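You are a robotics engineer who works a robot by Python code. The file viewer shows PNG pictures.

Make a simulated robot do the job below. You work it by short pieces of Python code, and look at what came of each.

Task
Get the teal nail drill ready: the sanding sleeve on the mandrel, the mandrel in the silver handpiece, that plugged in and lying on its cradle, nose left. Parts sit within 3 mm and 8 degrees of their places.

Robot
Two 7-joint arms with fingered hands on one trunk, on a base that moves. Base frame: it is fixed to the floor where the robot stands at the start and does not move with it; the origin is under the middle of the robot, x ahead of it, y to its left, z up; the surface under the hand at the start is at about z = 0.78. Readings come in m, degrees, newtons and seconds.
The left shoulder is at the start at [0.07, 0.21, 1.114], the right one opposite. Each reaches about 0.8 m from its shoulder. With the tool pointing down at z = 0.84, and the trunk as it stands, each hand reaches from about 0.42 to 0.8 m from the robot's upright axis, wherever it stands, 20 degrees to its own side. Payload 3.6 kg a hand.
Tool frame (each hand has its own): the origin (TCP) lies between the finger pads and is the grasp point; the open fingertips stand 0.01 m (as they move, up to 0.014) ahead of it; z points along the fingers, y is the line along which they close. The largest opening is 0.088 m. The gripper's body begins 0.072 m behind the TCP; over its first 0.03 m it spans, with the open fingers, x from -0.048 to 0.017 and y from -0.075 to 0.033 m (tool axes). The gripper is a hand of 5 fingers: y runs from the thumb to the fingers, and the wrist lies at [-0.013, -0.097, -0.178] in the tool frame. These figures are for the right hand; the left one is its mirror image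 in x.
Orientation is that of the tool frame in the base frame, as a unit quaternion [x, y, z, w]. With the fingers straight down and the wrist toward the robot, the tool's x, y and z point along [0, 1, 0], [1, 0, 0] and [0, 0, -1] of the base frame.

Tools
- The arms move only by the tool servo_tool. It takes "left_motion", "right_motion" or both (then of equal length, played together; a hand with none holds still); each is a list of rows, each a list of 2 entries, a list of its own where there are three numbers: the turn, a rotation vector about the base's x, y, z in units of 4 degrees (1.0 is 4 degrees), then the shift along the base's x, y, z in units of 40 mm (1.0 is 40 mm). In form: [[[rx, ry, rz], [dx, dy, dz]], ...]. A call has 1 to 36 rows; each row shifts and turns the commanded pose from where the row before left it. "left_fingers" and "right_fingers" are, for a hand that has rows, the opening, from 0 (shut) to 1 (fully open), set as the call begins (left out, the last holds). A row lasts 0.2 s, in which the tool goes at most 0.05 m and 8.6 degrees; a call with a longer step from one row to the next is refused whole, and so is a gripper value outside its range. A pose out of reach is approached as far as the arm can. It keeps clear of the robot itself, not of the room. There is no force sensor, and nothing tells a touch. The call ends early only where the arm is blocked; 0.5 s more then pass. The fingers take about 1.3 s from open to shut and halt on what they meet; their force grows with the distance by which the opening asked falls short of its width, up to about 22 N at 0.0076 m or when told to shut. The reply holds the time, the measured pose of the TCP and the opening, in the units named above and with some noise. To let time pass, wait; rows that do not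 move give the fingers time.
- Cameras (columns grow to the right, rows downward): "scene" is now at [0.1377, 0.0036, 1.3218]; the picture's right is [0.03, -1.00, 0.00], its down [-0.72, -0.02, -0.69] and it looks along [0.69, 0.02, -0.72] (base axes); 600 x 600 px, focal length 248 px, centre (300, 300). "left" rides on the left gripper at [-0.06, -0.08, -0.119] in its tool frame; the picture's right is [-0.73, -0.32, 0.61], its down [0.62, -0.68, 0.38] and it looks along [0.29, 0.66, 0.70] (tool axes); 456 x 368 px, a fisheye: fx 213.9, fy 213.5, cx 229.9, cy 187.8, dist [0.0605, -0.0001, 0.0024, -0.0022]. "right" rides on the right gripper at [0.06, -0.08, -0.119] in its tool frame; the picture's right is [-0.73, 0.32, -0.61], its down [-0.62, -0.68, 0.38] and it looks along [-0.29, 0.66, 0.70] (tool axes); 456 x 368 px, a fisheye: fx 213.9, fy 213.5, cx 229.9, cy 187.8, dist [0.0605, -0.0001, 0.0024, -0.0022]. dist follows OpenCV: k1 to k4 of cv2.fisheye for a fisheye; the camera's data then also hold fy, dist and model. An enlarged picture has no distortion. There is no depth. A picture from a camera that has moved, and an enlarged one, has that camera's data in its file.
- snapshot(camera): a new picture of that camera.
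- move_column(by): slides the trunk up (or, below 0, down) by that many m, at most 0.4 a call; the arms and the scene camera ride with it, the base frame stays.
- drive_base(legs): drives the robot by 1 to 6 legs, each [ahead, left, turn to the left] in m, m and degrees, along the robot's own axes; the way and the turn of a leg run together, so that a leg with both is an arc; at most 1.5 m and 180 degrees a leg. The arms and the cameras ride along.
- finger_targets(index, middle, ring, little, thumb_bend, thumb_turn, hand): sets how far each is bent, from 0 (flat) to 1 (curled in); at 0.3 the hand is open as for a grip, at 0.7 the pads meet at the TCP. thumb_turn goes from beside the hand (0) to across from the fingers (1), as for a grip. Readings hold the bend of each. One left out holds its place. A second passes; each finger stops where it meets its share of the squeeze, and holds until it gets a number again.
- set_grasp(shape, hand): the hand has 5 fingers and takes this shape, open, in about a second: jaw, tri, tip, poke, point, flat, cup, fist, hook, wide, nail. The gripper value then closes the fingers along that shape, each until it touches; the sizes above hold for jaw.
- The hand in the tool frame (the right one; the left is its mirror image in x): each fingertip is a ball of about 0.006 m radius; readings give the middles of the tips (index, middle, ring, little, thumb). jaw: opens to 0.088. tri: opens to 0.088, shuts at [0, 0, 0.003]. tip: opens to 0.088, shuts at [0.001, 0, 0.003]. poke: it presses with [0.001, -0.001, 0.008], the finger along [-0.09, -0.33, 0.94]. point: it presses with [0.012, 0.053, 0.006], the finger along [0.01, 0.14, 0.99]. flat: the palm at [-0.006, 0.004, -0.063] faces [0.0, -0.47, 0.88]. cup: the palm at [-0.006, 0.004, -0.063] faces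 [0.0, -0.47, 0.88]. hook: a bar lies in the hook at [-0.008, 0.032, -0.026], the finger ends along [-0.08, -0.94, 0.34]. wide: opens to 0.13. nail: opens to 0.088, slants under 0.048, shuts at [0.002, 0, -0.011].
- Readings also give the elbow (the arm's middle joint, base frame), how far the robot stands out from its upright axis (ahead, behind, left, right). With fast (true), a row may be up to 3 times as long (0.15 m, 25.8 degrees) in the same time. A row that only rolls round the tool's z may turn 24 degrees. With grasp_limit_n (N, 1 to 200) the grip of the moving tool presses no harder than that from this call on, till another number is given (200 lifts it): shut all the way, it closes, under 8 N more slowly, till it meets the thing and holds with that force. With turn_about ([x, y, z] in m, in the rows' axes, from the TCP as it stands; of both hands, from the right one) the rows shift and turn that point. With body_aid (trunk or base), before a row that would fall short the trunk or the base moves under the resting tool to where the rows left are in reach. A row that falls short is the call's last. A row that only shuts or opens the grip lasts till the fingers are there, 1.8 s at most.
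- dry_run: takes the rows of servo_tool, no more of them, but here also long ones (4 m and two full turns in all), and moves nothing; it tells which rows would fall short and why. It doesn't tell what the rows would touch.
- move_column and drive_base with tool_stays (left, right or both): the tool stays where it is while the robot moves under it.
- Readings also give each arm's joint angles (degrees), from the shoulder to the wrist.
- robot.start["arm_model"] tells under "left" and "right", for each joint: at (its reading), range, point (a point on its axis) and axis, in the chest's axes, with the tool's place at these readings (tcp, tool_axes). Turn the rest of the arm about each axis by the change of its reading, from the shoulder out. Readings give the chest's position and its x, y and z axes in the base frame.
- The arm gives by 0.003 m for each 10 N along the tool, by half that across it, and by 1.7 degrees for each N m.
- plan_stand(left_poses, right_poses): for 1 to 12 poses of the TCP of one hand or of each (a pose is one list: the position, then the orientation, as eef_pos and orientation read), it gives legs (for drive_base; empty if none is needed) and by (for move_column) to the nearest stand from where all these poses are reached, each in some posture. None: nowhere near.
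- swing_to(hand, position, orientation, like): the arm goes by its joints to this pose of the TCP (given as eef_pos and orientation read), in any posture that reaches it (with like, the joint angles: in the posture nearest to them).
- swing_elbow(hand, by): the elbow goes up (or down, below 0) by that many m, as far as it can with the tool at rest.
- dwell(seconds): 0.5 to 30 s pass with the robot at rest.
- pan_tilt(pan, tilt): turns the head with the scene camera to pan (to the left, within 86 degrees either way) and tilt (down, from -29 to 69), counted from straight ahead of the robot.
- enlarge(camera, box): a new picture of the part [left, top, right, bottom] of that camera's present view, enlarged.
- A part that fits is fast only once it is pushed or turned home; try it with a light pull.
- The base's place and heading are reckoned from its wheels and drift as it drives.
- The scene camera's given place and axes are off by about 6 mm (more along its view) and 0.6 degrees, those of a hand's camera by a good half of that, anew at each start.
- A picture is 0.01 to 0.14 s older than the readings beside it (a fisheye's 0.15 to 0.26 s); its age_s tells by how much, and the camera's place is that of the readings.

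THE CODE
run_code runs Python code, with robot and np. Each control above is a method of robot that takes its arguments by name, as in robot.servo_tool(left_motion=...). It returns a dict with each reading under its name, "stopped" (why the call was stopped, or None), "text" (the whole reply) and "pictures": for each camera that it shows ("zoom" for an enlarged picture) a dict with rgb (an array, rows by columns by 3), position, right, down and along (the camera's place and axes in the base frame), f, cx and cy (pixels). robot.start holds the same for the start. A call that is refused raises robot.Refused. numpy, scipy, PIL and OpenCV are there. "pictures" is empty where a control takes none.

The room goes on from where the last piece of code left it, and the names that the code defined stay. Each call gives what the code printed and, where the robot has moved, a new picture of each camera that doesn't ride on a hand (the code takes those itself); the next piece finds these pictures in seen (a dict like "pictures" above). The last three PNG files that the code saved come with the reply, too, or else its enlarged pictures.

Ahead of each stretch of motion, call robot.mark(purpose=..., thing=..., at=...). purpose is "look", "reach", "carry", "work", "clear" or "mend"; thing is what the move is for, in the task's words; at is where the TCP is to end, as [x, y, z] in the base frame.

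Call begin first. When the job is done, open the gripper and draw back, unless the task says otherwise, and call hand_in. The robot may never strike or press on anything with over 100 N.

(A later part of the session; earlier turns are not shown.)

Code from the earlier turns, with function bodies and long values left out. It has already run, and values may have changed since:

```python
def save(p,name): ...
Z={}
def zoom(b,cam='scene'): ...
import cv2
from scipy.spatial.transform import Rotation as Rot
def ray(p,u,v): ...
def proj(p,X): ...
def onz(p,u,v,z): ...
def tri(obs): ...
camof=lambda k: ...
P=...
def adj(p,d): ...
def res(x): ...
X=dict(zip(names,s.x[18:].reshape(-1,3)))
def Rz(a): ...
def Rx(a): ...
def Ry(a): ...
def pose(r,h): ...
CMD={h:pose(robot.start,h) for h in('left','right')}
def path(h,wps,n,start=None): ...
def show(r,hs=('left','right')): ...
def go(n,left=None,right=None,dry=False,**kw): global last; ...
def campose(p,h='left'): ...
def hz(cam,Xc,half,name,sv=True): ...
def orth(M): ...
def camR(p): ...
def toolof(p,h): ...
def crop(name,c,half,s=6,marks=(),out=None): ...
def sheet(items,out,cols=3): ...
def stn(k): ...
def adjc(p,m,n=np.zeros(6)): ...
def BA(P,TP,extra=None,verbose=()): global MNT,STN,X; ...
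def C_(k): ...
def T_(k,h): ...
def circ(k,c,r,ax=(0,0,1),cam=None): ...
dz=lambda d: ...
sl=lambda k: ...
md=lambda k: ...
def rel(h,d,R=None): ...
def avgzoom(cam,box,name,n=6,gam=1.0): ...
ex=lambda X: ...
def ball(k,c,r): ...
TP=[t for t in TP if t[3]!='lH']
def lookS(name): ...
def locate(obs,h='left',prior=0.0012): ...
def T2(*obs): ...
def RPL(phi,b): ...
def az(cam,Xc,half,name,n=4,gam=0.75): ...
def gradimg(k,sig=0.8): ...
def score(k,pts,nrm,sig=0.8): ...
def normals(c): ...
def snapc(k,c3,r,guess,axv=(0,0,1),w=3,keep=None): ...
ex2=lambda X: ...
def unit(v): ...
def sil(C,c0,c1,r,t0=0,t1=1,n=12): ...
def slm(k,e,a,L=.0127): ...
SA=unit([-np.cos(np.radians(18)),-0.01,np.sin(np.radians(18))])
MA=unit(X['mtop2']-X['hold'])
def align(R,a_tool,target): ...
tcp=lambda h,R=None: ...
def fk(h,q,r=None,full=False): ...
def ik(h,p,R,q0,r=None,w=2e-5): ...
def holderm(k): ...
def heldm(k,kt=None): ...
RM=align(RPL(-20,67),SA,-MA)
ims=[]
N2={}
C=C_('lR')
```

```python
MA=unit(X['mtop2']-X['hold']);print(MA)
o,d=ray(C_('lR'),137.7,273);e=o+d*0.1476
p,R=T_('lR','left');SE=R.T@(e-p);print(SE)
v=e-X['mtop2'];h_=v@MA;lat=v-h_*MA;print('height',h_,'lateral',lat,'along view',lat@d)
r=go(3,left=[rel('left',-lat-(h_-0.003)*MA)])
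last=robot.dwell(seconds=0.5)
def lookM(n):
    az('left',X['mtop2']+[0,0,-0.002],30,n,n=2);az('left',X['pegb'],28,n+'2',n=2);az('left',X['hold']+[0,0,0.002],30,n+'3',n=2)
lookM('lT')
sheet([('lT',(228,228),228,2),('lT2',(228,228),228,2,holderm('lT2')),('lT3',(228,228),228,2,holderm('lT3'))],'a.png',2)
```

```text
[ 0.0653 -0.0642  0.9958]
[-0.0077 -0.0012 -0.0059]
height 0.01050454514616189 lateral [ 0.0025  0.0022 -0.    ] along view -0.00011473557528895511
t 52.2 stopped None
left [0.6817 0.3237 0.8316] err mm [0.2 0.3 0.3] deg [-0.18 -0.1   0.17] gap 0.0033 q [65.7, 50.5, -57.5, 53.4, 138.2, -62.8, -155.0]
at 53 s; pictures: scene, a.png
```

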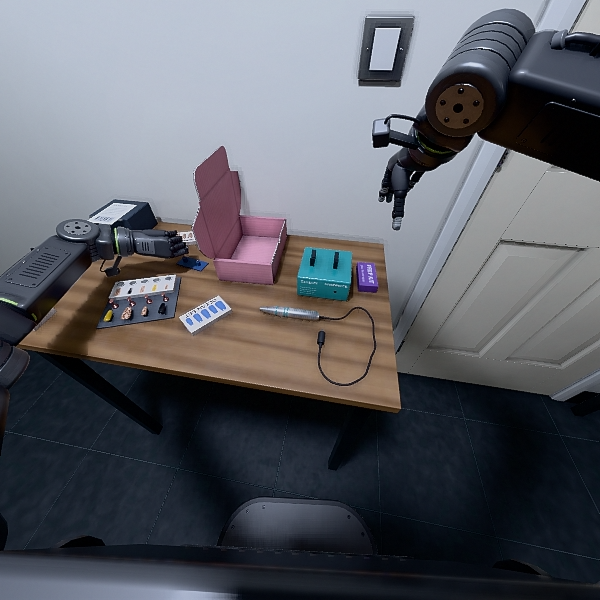

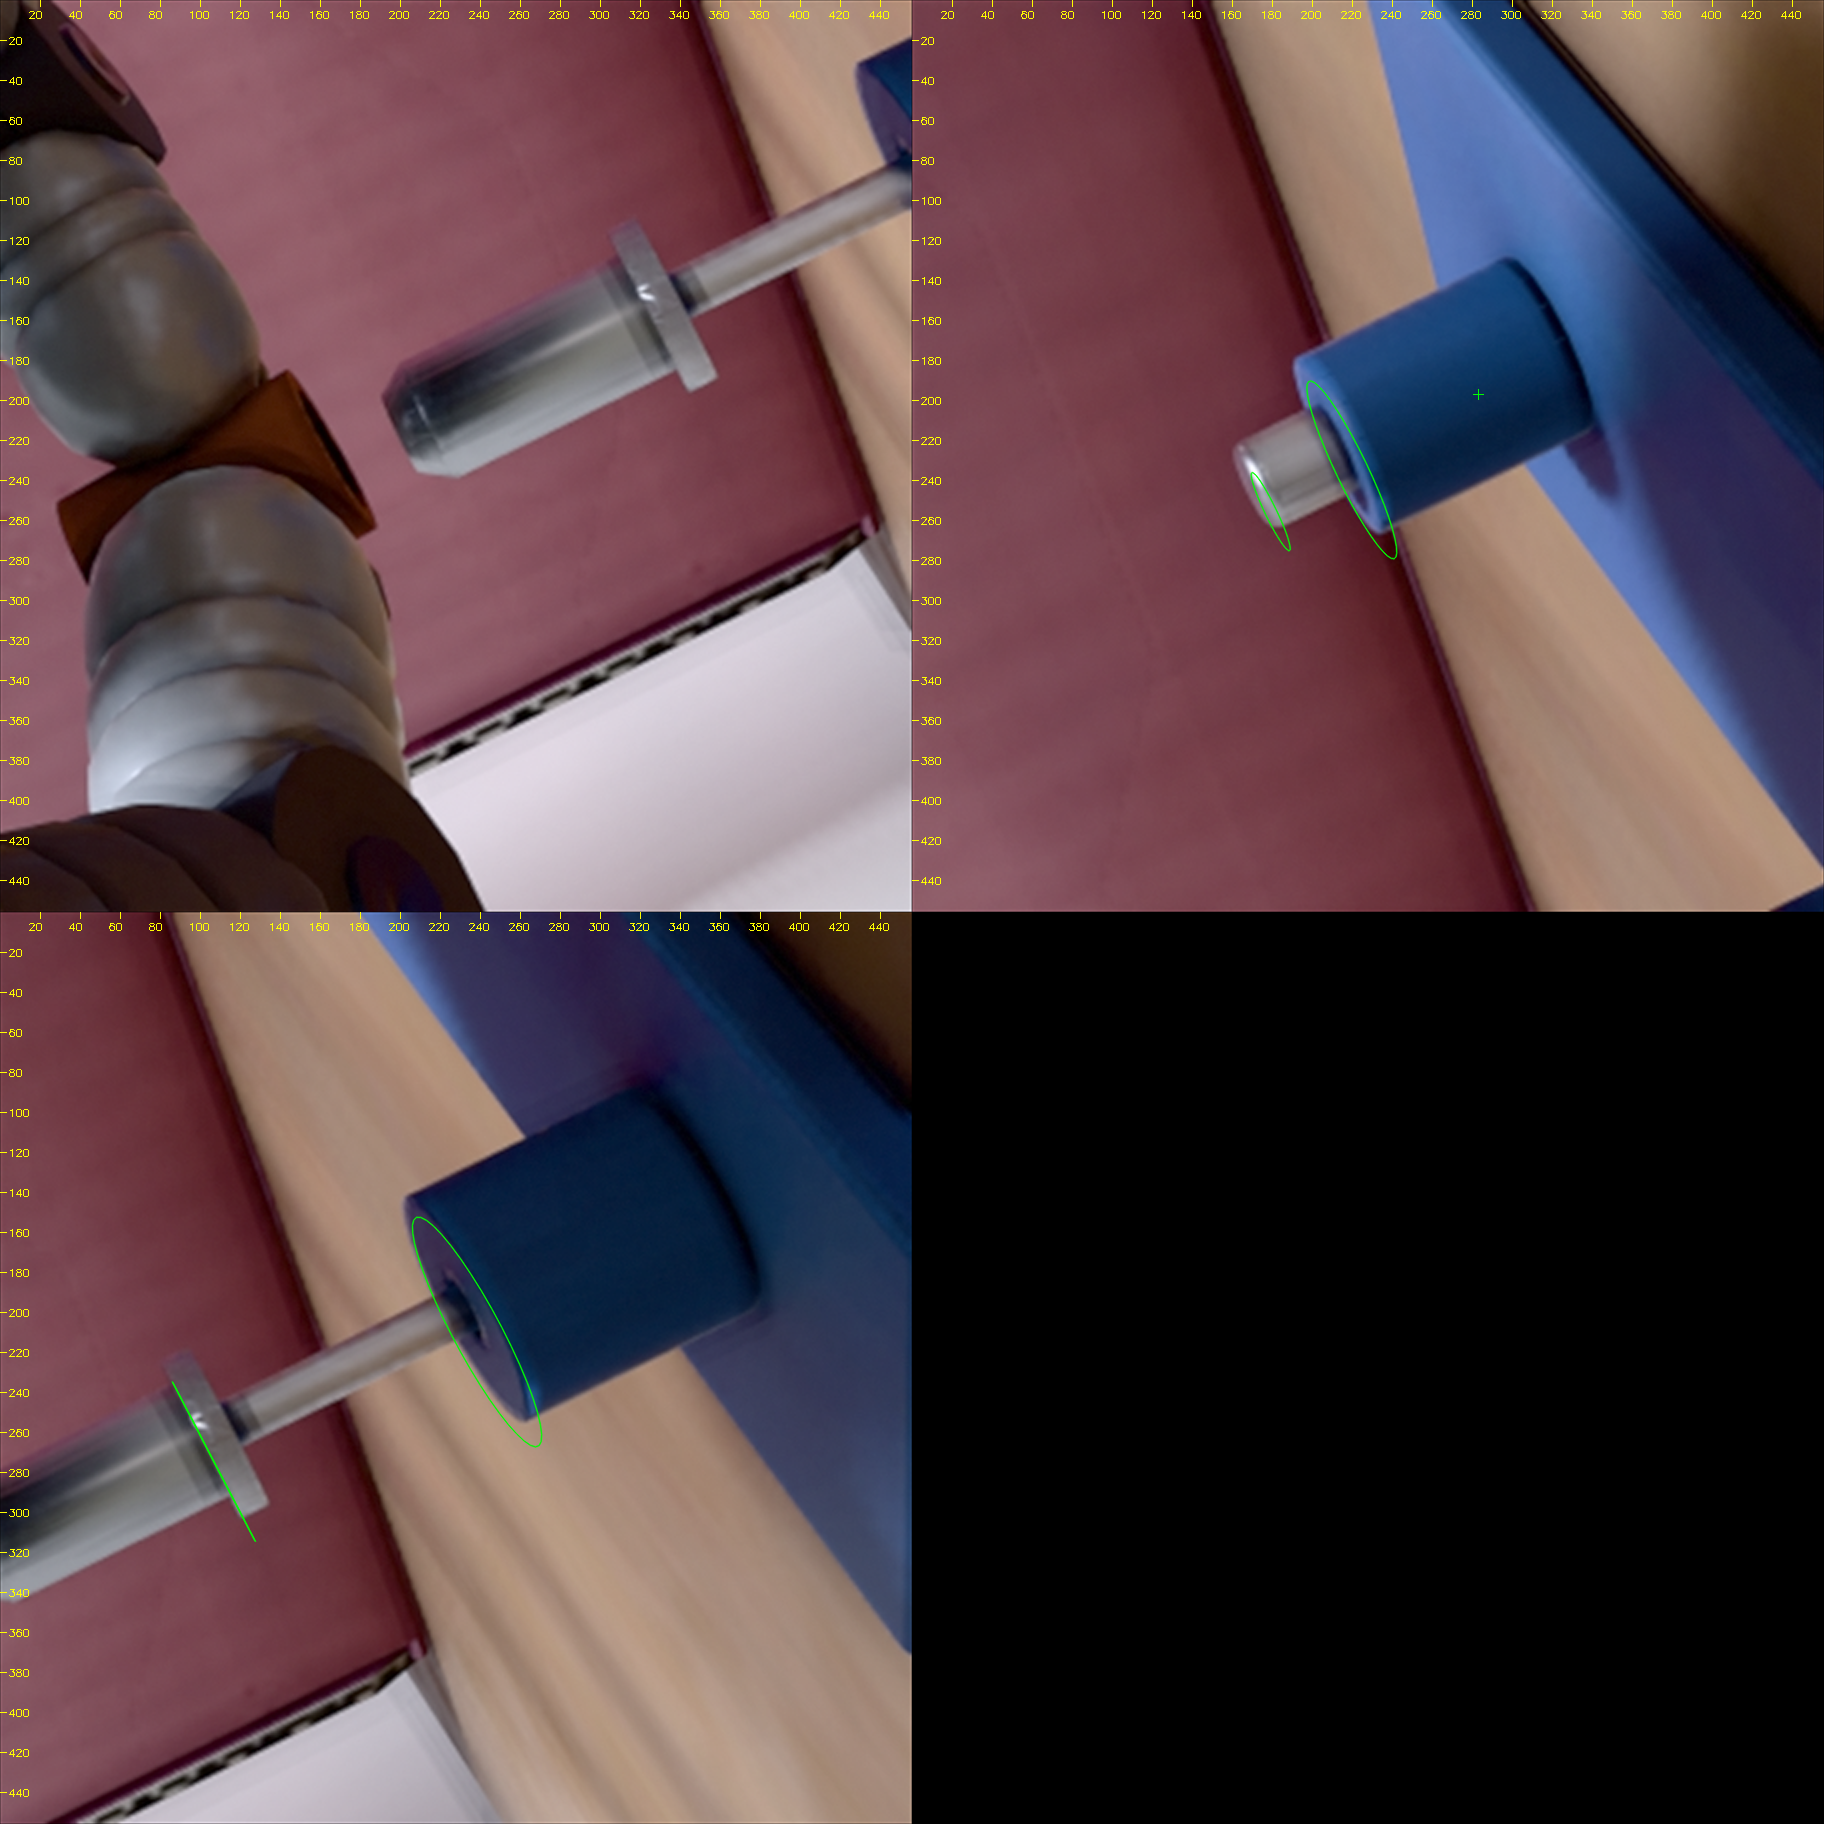

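```python
def track(k0,uv0,k1,Xp,half=22,srch=30,C0=None,C1=None,useX=True):
    """find in picture k1 the patch at uv0 of picture k0 (point Xp gives the local warp)"""
    C0=C0 or C_(k0);C1=C1 or C_(k1)
    rng=np.linalg.norm(Xp-C0['position']);uv0=np.array(uv0,float)
    f=lambda uv:proj(C1,ray(C0,*uv)[0]+ray(C0,*uv)[1]*rng)
    c1=f(uv0);A=np.c_[f(uv0+[1,0])-c1,f(uv0+[0,1])-c1];Ai=np.linalg.inv(A)
    M=np.c_[Ai,uv0-Ai@[half,half]]
    T=cv2.warpAffine(Z[k0]['rgb'],M,(2*half+1,2*half+1),flags=cv2.INTER_CUBIC|cv2.WARP_INVERSE_MAP).astype(np.float32)
    W=half+srch;M2=np.c_[np.eye(2),c1-W]
    I=cv2.warpAffine(Z[k1]['rgb'],M2,(2*W+1,2*W+1),flags=cv2.INTER_CUBIC|cv2.WARP_INVERSE_MAP,borderMode=cv2.BORDER_REPLICATE).astype(np.float32)
    s=cv2.matchTemplate(I,T,cv2.TM_CCOEFF_NORMED);j,i=np.unravel_index(np.argmax(s[1:-1,1:-1]),s[1:-1,1:-1].shape);j+=1;i+=1
    g=np.array([s[j,i+1]-s[j,i-1],s[j+1,i]-s[j-1,i]])/2
    hxy=(s[j+1,i+1]-s[j+1,i-1]-s[j-1,i+1]+s[j-1,i-1])/4
    H=np.array([[s[j,i+1]-2*s[j,i]+s[j,i-1],hxy],[hxy,s[j+1,i]-2*s[j,i]+s[j-1,i]]])
    dd=np.clip(-np.linalg.solve(H,g),-1,1)
    return c1+np.array([i,j])+dd-srch,float(s[j,i])
def relM(n,se_uv=None,mandrel=True):
    obs=[]
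    for k0,nm,k1,hf in[('lR2','pegtop',n+'2',26),('lR2','pegb',n+'2',50),('lR3','hold',n+'3',64)]+([('lR','mfl2',n,50),('lR','mtop2',n,27)] if mandrel else []):
        uv,sc=track(k0,proj(C_(k0),X[nm]),k1,X[nm],hf);obs.append((k1,X[nm],uv[0],uv[1],0.5));print(nm,uv,round(sc,3),end='; ')
    print();locate(obs,prior=0.002)
    p,R=T_(n,'left');C=C_(n)
    if se_uv is not None:
        o,d=ray(C,*se_uv);e=o+d*0.1476
    else:e=p+R@SE;d=unit(e-C['position'])
    v=e-X['mtop2'];h_=v@MA;lat=v-h_*MA;print('tcp',p,'height',h_,'lateral',lat,'along view',lat@d,'pred uv',proj(C,p+R@SE));return h_,lat
h_,lat=relM('lT',(165.8,224))
print(np.degrees(np.arccos(-(T_('lT','left')[1]@SA)@MA)))
```

```text
pegtop [171.9385 243.1681] 0.989; pegb [212.3699 222.4592] 0.927; hold [233.9306 196.2386] 0.97; mfl2 [322.6512 155.463 ] 0.814; mtop2 [201.1743 217.8723] 0.883; 
station [ 1.6 -0.1  0.1] res [ 0.5 -0.1  0.7 -0.5 -2.8  1.5  4.3 -1.3 -2.7  0.4]
tcp [0.6828 0.3232 0.8307] height 0.0031806965089613624 lateral [-0.0003 -0.0011 -0.0001] along view 0.0007237109978047273 pred uv [165.8838 223.8877]
0.8414375306823291
at 53 s; pictures: none, as the robot has not moved
```

```python
r=go(2,left=[rel('left',-lat*0.9-(h_-0.001)*MA)])
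last=robot.dwell(seconds=0.5)
lookM('lU');h_,lat=relM('lU',mandrel=False)
crop('lU',(220,210),150,4,heldm('lU')+holderm('lU'),out='a.png')
```

```text
t 53.3 stopped None
left [0.6828 0.3234 0.8292] err mm [ 1.2 -1.2  0. ] deg [-0.07 -0.02  0.22] gap 0.0033 q [65.5, 50.2, -57.4, 52.8, 138.3, -63.0, -155.4]
pegtop [174.3965 239.1936] 0.983; pegb [214.6492 218.6016] 0.892; hold [233.3615 200.3829] 0.931; 
station [ 2.2 -1.   0.1] res [ 1.3 -0.6  1.6 -1.4 -2.7  1.9]
tcp [0.683  0.3237 0.8287] height 0.0011022836828297317 lateral [ 0.0002 -0.0007 -0.0001] along view 0.0006694501339100812 pred uv [188.2585 224.338 ]
at 54 s; pictures: scene, a.png
```

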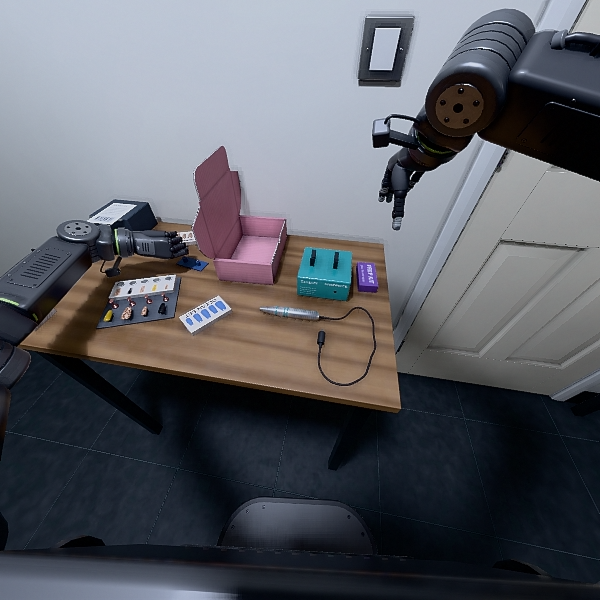

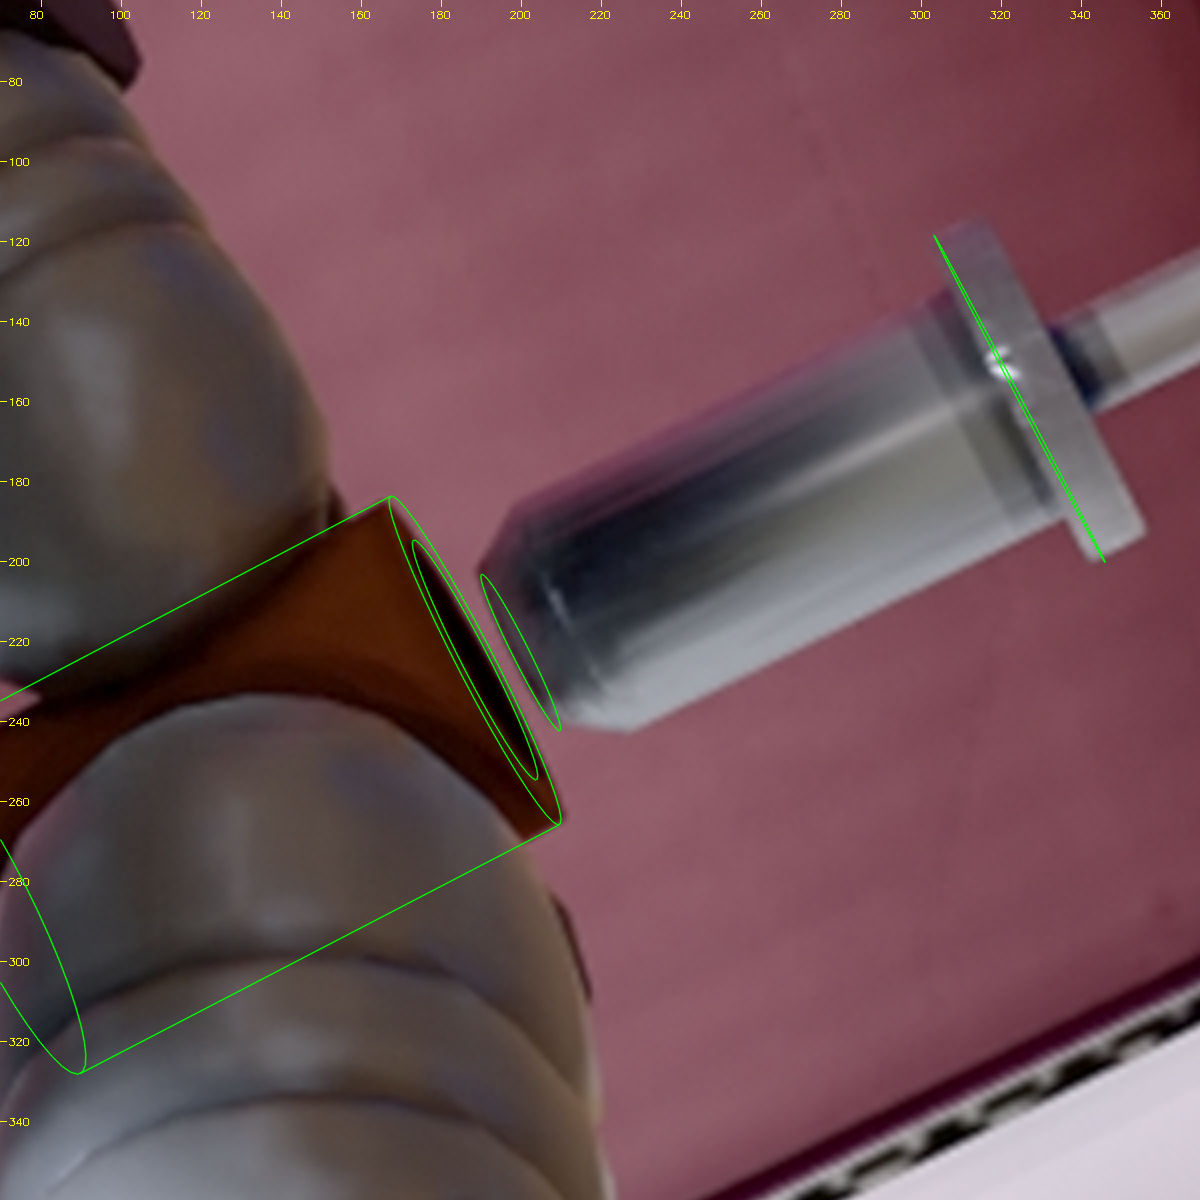

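```python
robot.mark(purpose='work',thing='sanding sleeve onto the mandrel',at=(CMD['left'][0]-0.014*MA).tolist())
p0=CMD['left'][0]
r=go(5,left=[(p0-lat*1.1-0.0008*MA,RM),(p0-lat*1.1-0.005*MA,RM)])
last=robot.dwell(seconds=0.5);print(last['left_finger_gap'],last['left_fingertips'])
lookM('lV');h_,lat=relM('lV',mandrel=False)
crop('lV',(250,200),150,4,heldm('lV')+holderm('lV'),out='a.png')
```

```text
t 55.2 stopped None
left [0.6809 0.3248 0.8242] err mm [-0.2 -0.9 -0.1] deg [-0.07 -0.02  0.22] gap 0.002 q [64.7, 50.3, -57.1, 52.8, 138.4, -62.9, -155.9]
0.002 [[-0.003, 0.0062, -0.01], [0.0064, -0.002, -0.0484], [0.021, -0.0036, -0.054], [0.0306, -0.0049, -0.0587], [-0.0018, -0.0096, -0.0117]]
pegtop [179.8149 244.4255] 0.963; pegb [219.5089 223.8216] 0.83; hold [248.7824 194.2897] 0.756; 
station [ 1.8 -0.1  2.4] res [ 4.6 -2.8  5.7 -4.7 -9.4  6.9]
tcp [0.682  0.3235 0.8243] height -0.0033271344457310907 lateral [-0.0005 -0.0011 -0.    ] along view 0.00056233951355202 pred uv [233.6838 194.8877]
at 56 s; pictures: scene, a.png
```

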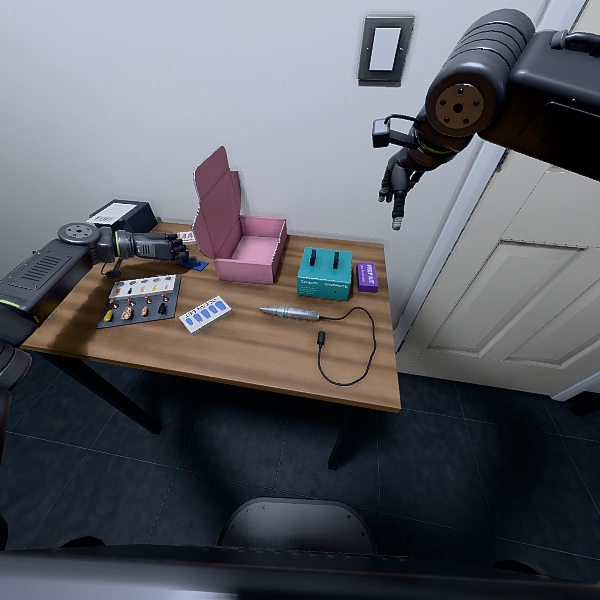

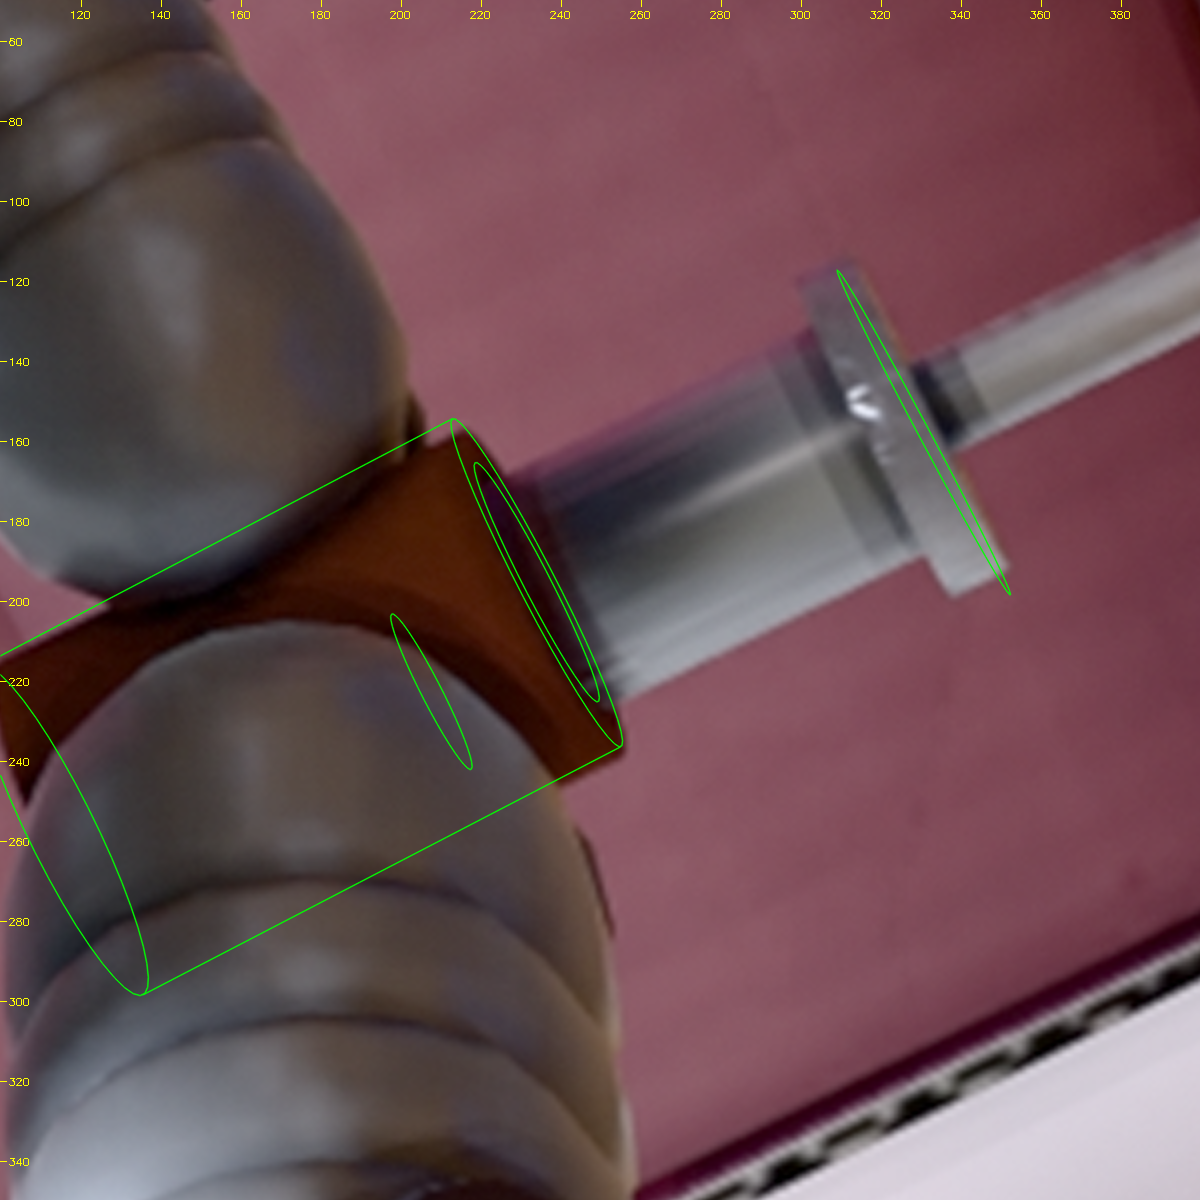

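```python
def about(h,c,axis,deg,shift):
    p,R=CMD[h];Q=Rot.from_rotvec(unit(axis)*np.radians(deg)).as_matrix();return (c+Q@(p-c)+np.array(shift),Q@R)
c=CMD['left'][0]+RM@SE
tg=about('left',c,MA,-5,-0.0065*MA)
d=go(5,left=[tg,(tg[0]-0.005*MA,tg[1])],dry=True);assert 'every row' in d['text']
r=go(5,left=[tg])
last=robot.dwell(seconds=0.5);print(last['left_finger_gap'],last['left_fingertips'])
az('left',X['mtop2']+[0,0,-0.010],36,'lW',n=2);az('scene',[0.62,0.39,0.81],48,'sW',gam=0.6,n=2)
crop('lW',(228,228),228,2,out='a.png');save(Z['sW'],'b.png')
```

```text
every row is in reach
left fingertips at the last pose, as now bent (base frame): [[0.668, 0.325, 0.814], [0.643, 0.345, 0.838], [0.644, 0.347, 0.853], [0.645, 0.347, 0.864], [0.674, 0.339, 0.815]]
t 57.0 stopped None
left [0.6807 0.326  0.8167] err mm [ 0.4  0.5 -1.1] deg [-0.   -0.07 -0.03] gap 0.0023 q [67.4, 45.3, -56.9, 41.2, 138.3, -73.2, -161.5]
0.0023 [[-0.003, 0.0052, -0.0101], [0.0064, -0.002, -0.0484], [0.021, -0.0036, -0.054], [0.0306, -0.0049, -0.0587], [-0.0024, -0.01, -0.012]]
at 58 s; pictures: scene, a.png, b.png
```

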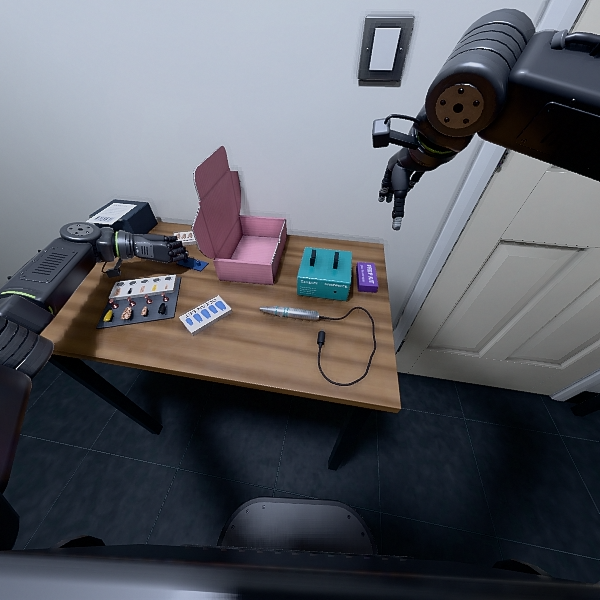

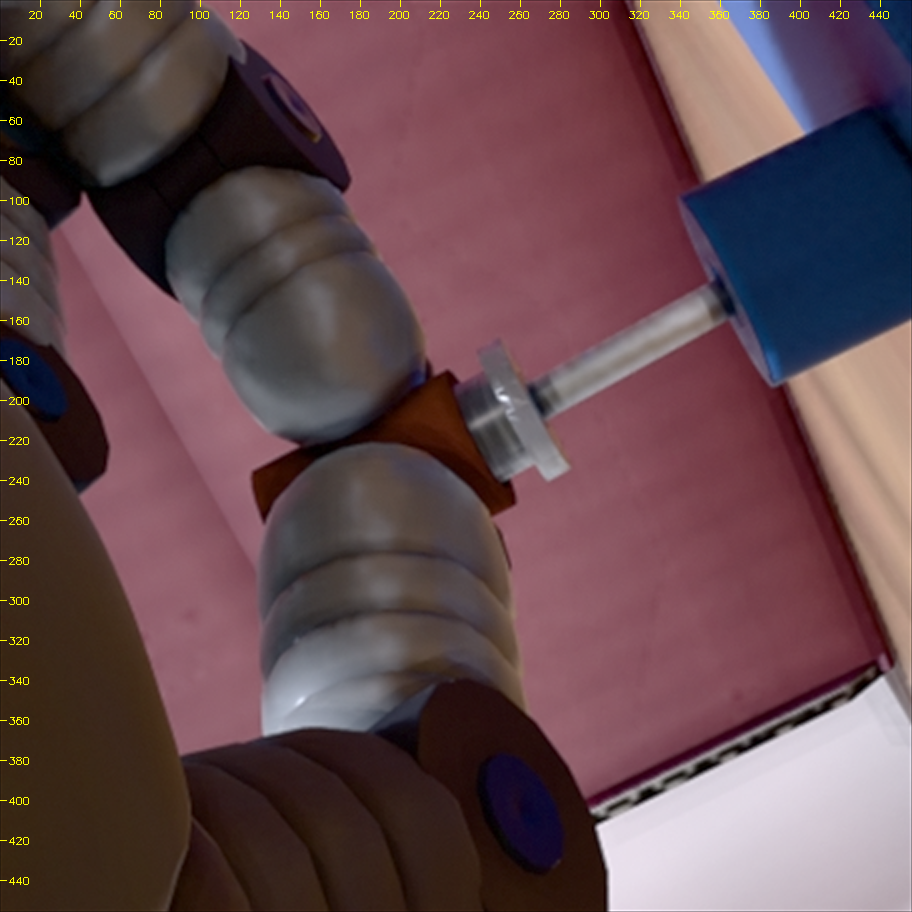

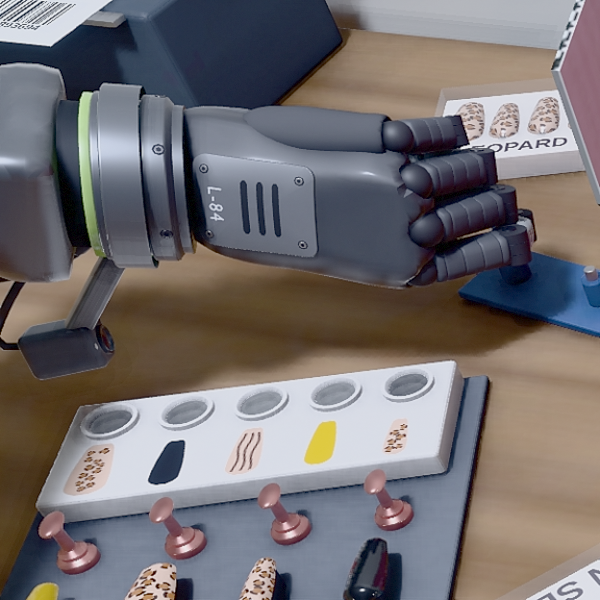

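```python
r=go(4,left=[rel('left',-0.0038*MA)])
last=robot.dwell(seconds=0.5);print(last['left_finger_gap'],last['left_fingertips'])
az('left',X['mtop2']+[0,0,-0.012],36,'lX',n=2)
crop('lX',(228,228),228,2,out='a.png')
```

```text
t 58.5 stopped None
left [0.6796 0.3249 0.8151] err mm [-0.4 -0.9  1.1] deg [-0.13 -0.2  -0.1 ] gap 0.0023 q [67.2, 45.2, -56.8, 41.2, 138.3, -73.1, -161.7]
0.0023 [[-0.003, 0.0052, -0.0101], [0.0064, -0.002, -0.0484], [0.021, -0.0036, -0.054], [0.0306, -0.0049, -0.0587], [-0.0024, -0.01, -0.012]]
at 59 s; pictures: scene, a.png
```

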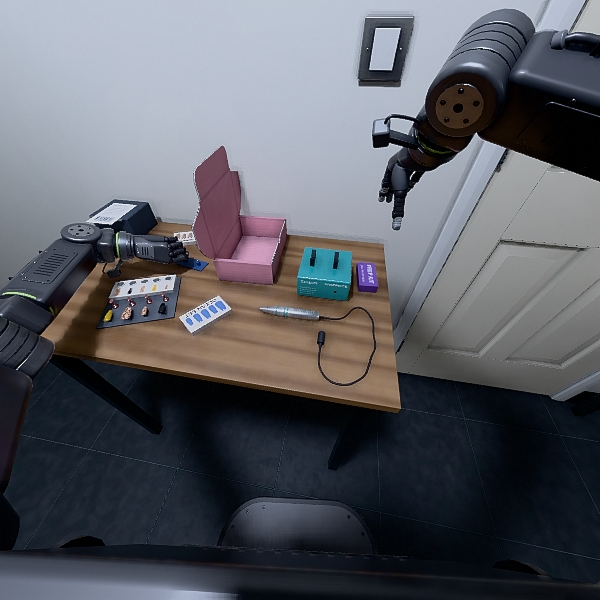

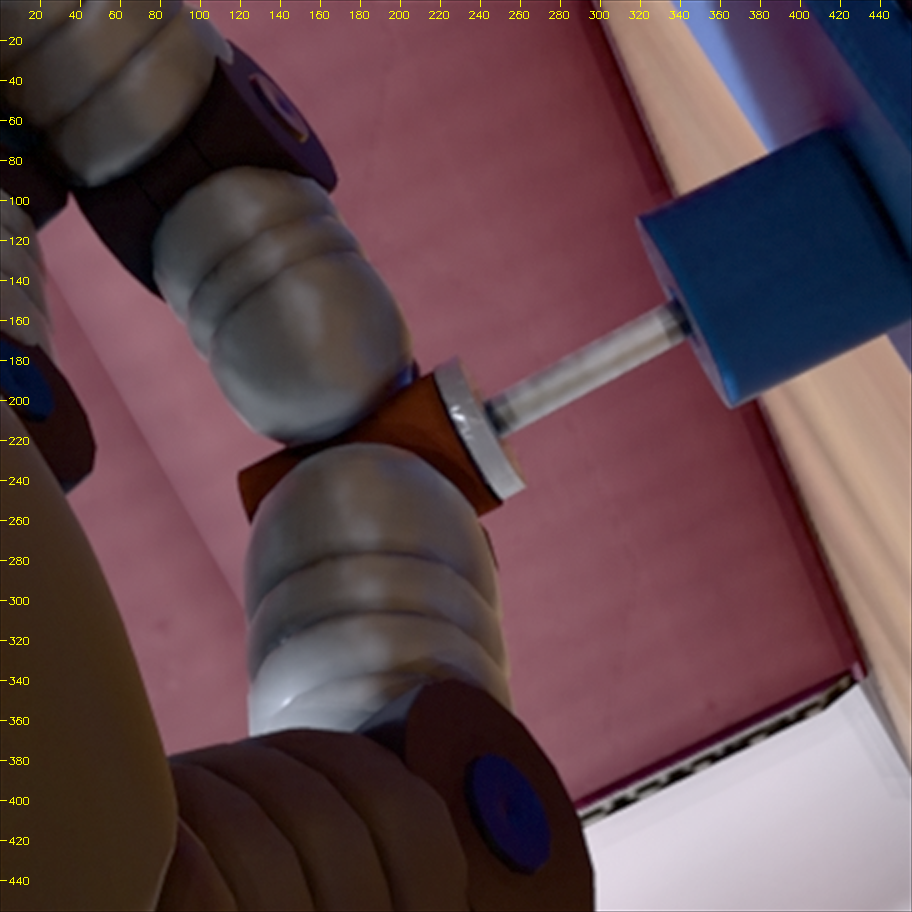

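```python
r=go(2,left=[rel('left',-0.0015*MA)])
az('left',X['mtop2']+[0,0,-0.012],36,'lY0',n=1);print(last['left_fingertips'])
robot.mark(purpose='carry',thing='mandrel with the sanding sleeve',at=(CMD['left'][0]+0.03*MA).tolist())
MA2=unit(MA+[0,0,0.5])
r=go(8,left=[rel('left',0.026*MA2)])
last=robot.dwell(seconds=0.5);print(last['left_finger_gap'],last['left_fingertips'])
p,R=pose(last,'left')
az('left',p+R@(SE+0.012*SA),40,'lY',n=2)
sheet([('lY0',(228,228),228,2),('lY',(228,228),228,2)],'a.png',2)
```

```text
t 59.8 stopped None
left [0.6807 0.3261 0.8144] err mm [0.8 0.2 1.9] deg [ 0.15 -0.1  -0.06] gap 0.0025 q [67.0, 45.2, -56.7, 41.4, 138.3, -72.9, -161.7]
[[-0.0027, 0.0053, -0.0114], [0.0064, -0.002, -0.0484], [0.021, -0.0036, -0.054], [0.0306, -0.0049, -0.0587], [-0.0024, -0.01, -0.012]]
t 61.8 stopped None
left [0.6813 0.3253 0.8388] err mm [0.2 0.5 0.4] deg [ 0.09 -0.09  0.03] gap 0.0025 q [68.9, 46.3, -56.2, 43.7, 137.0, -73.0, -158.3]
0.0025 [[-0.0038, 0.0053, -0.011], [0.0064, -0.002, -0.0484], [0.021, -0.0036, -0.054], [0.0306, -0.0049, -0.0587], [-0.0024, -0.01, -0.012]]
at 62 s; pictures: scene, a.png
```

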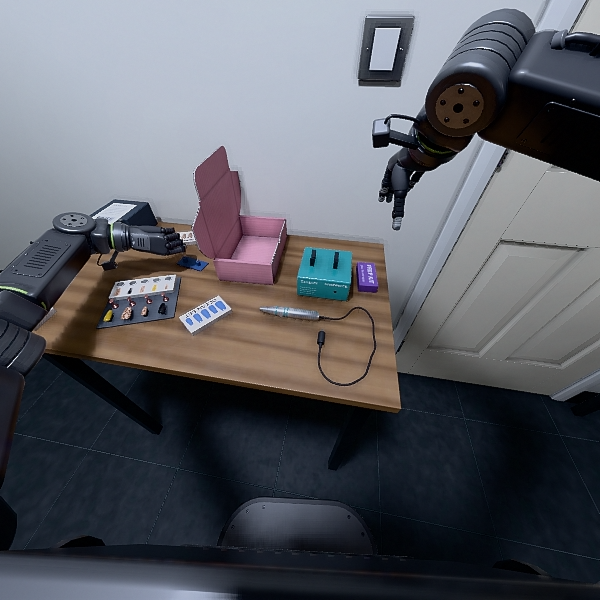

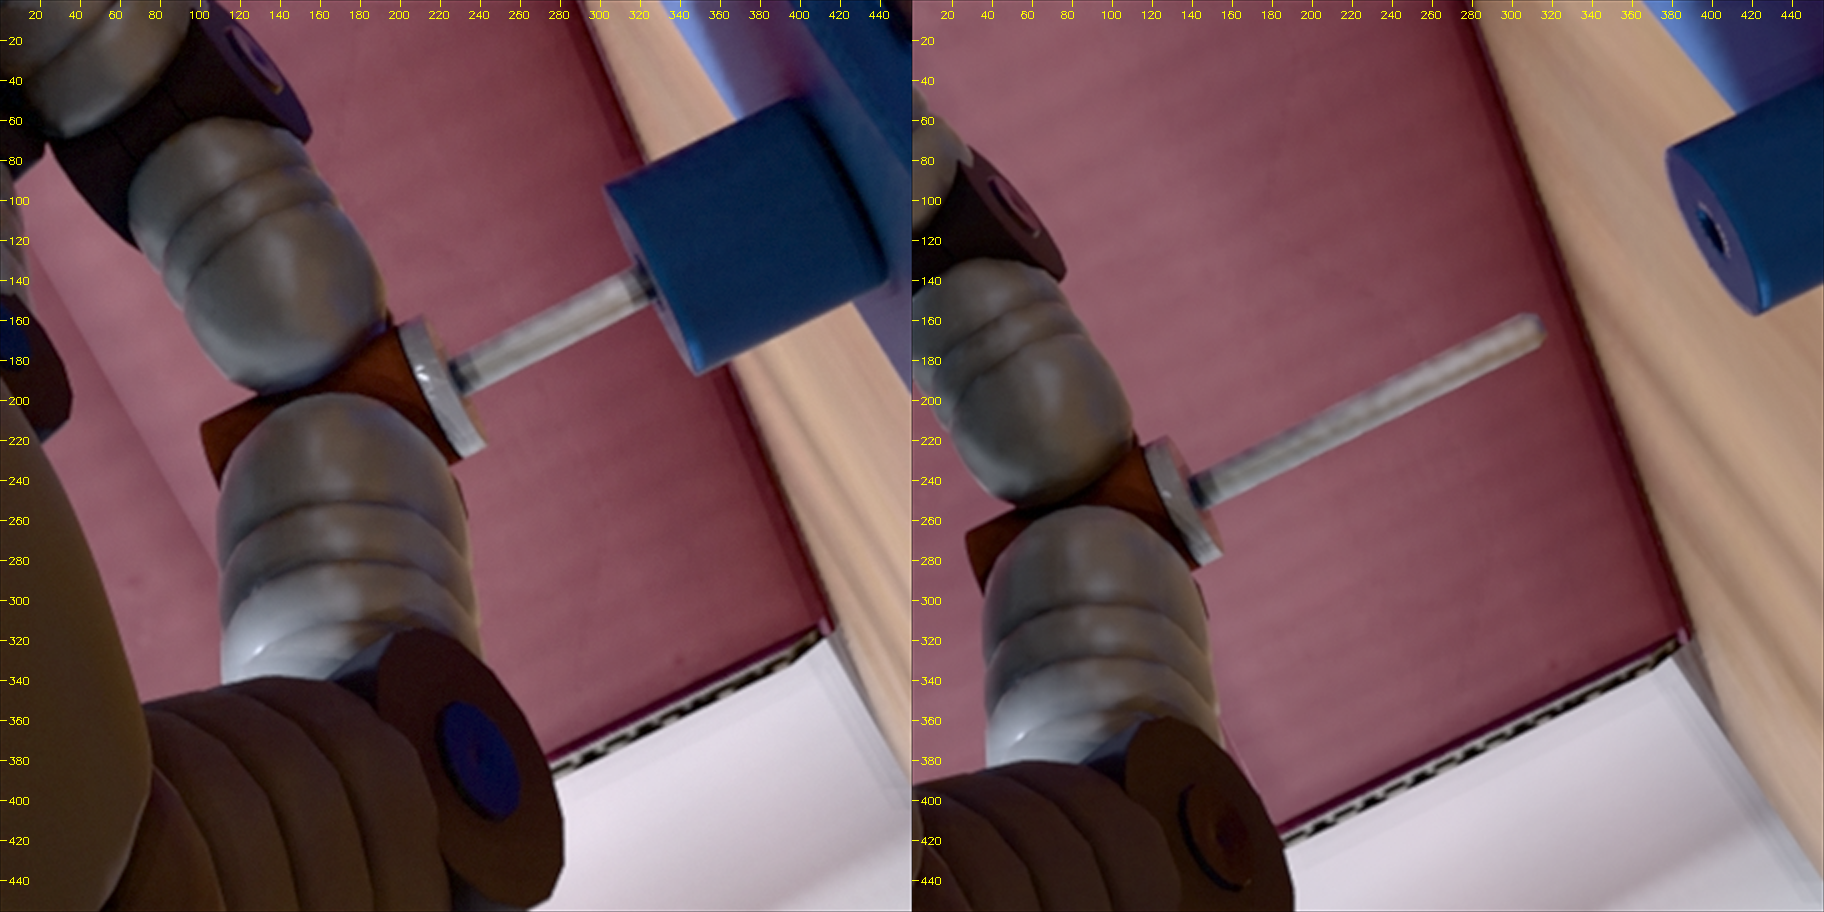

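```python
hc=(X['nose']+X['tail'])/2
az('scene',hc,36,'sHP',n=2,gam=0.85);az('scene',[0.59,-0.045,0.835],34,'sBX',n=2,gam=0.7);az('scene',X['pin']+[-0.022,0.003,0],15,'sPL',n=2,gam=0.7)
p=robot.snapshot(camera='right')['pictures']['right'];save(p,'c.png')
az('right',[0.595,-0.045,0.84],70,'rBX',n=2,gam=0.8)
sheet([('sHP',(300,300),300,2),('sBX',(300,300),300,2)],'a.png',2);sheet([('sPL',(300,300),228,2),('rBX',(228,228),228,2)],'b.png',2)
```

```text
at 62 s; pictures: c.png, b.png
```

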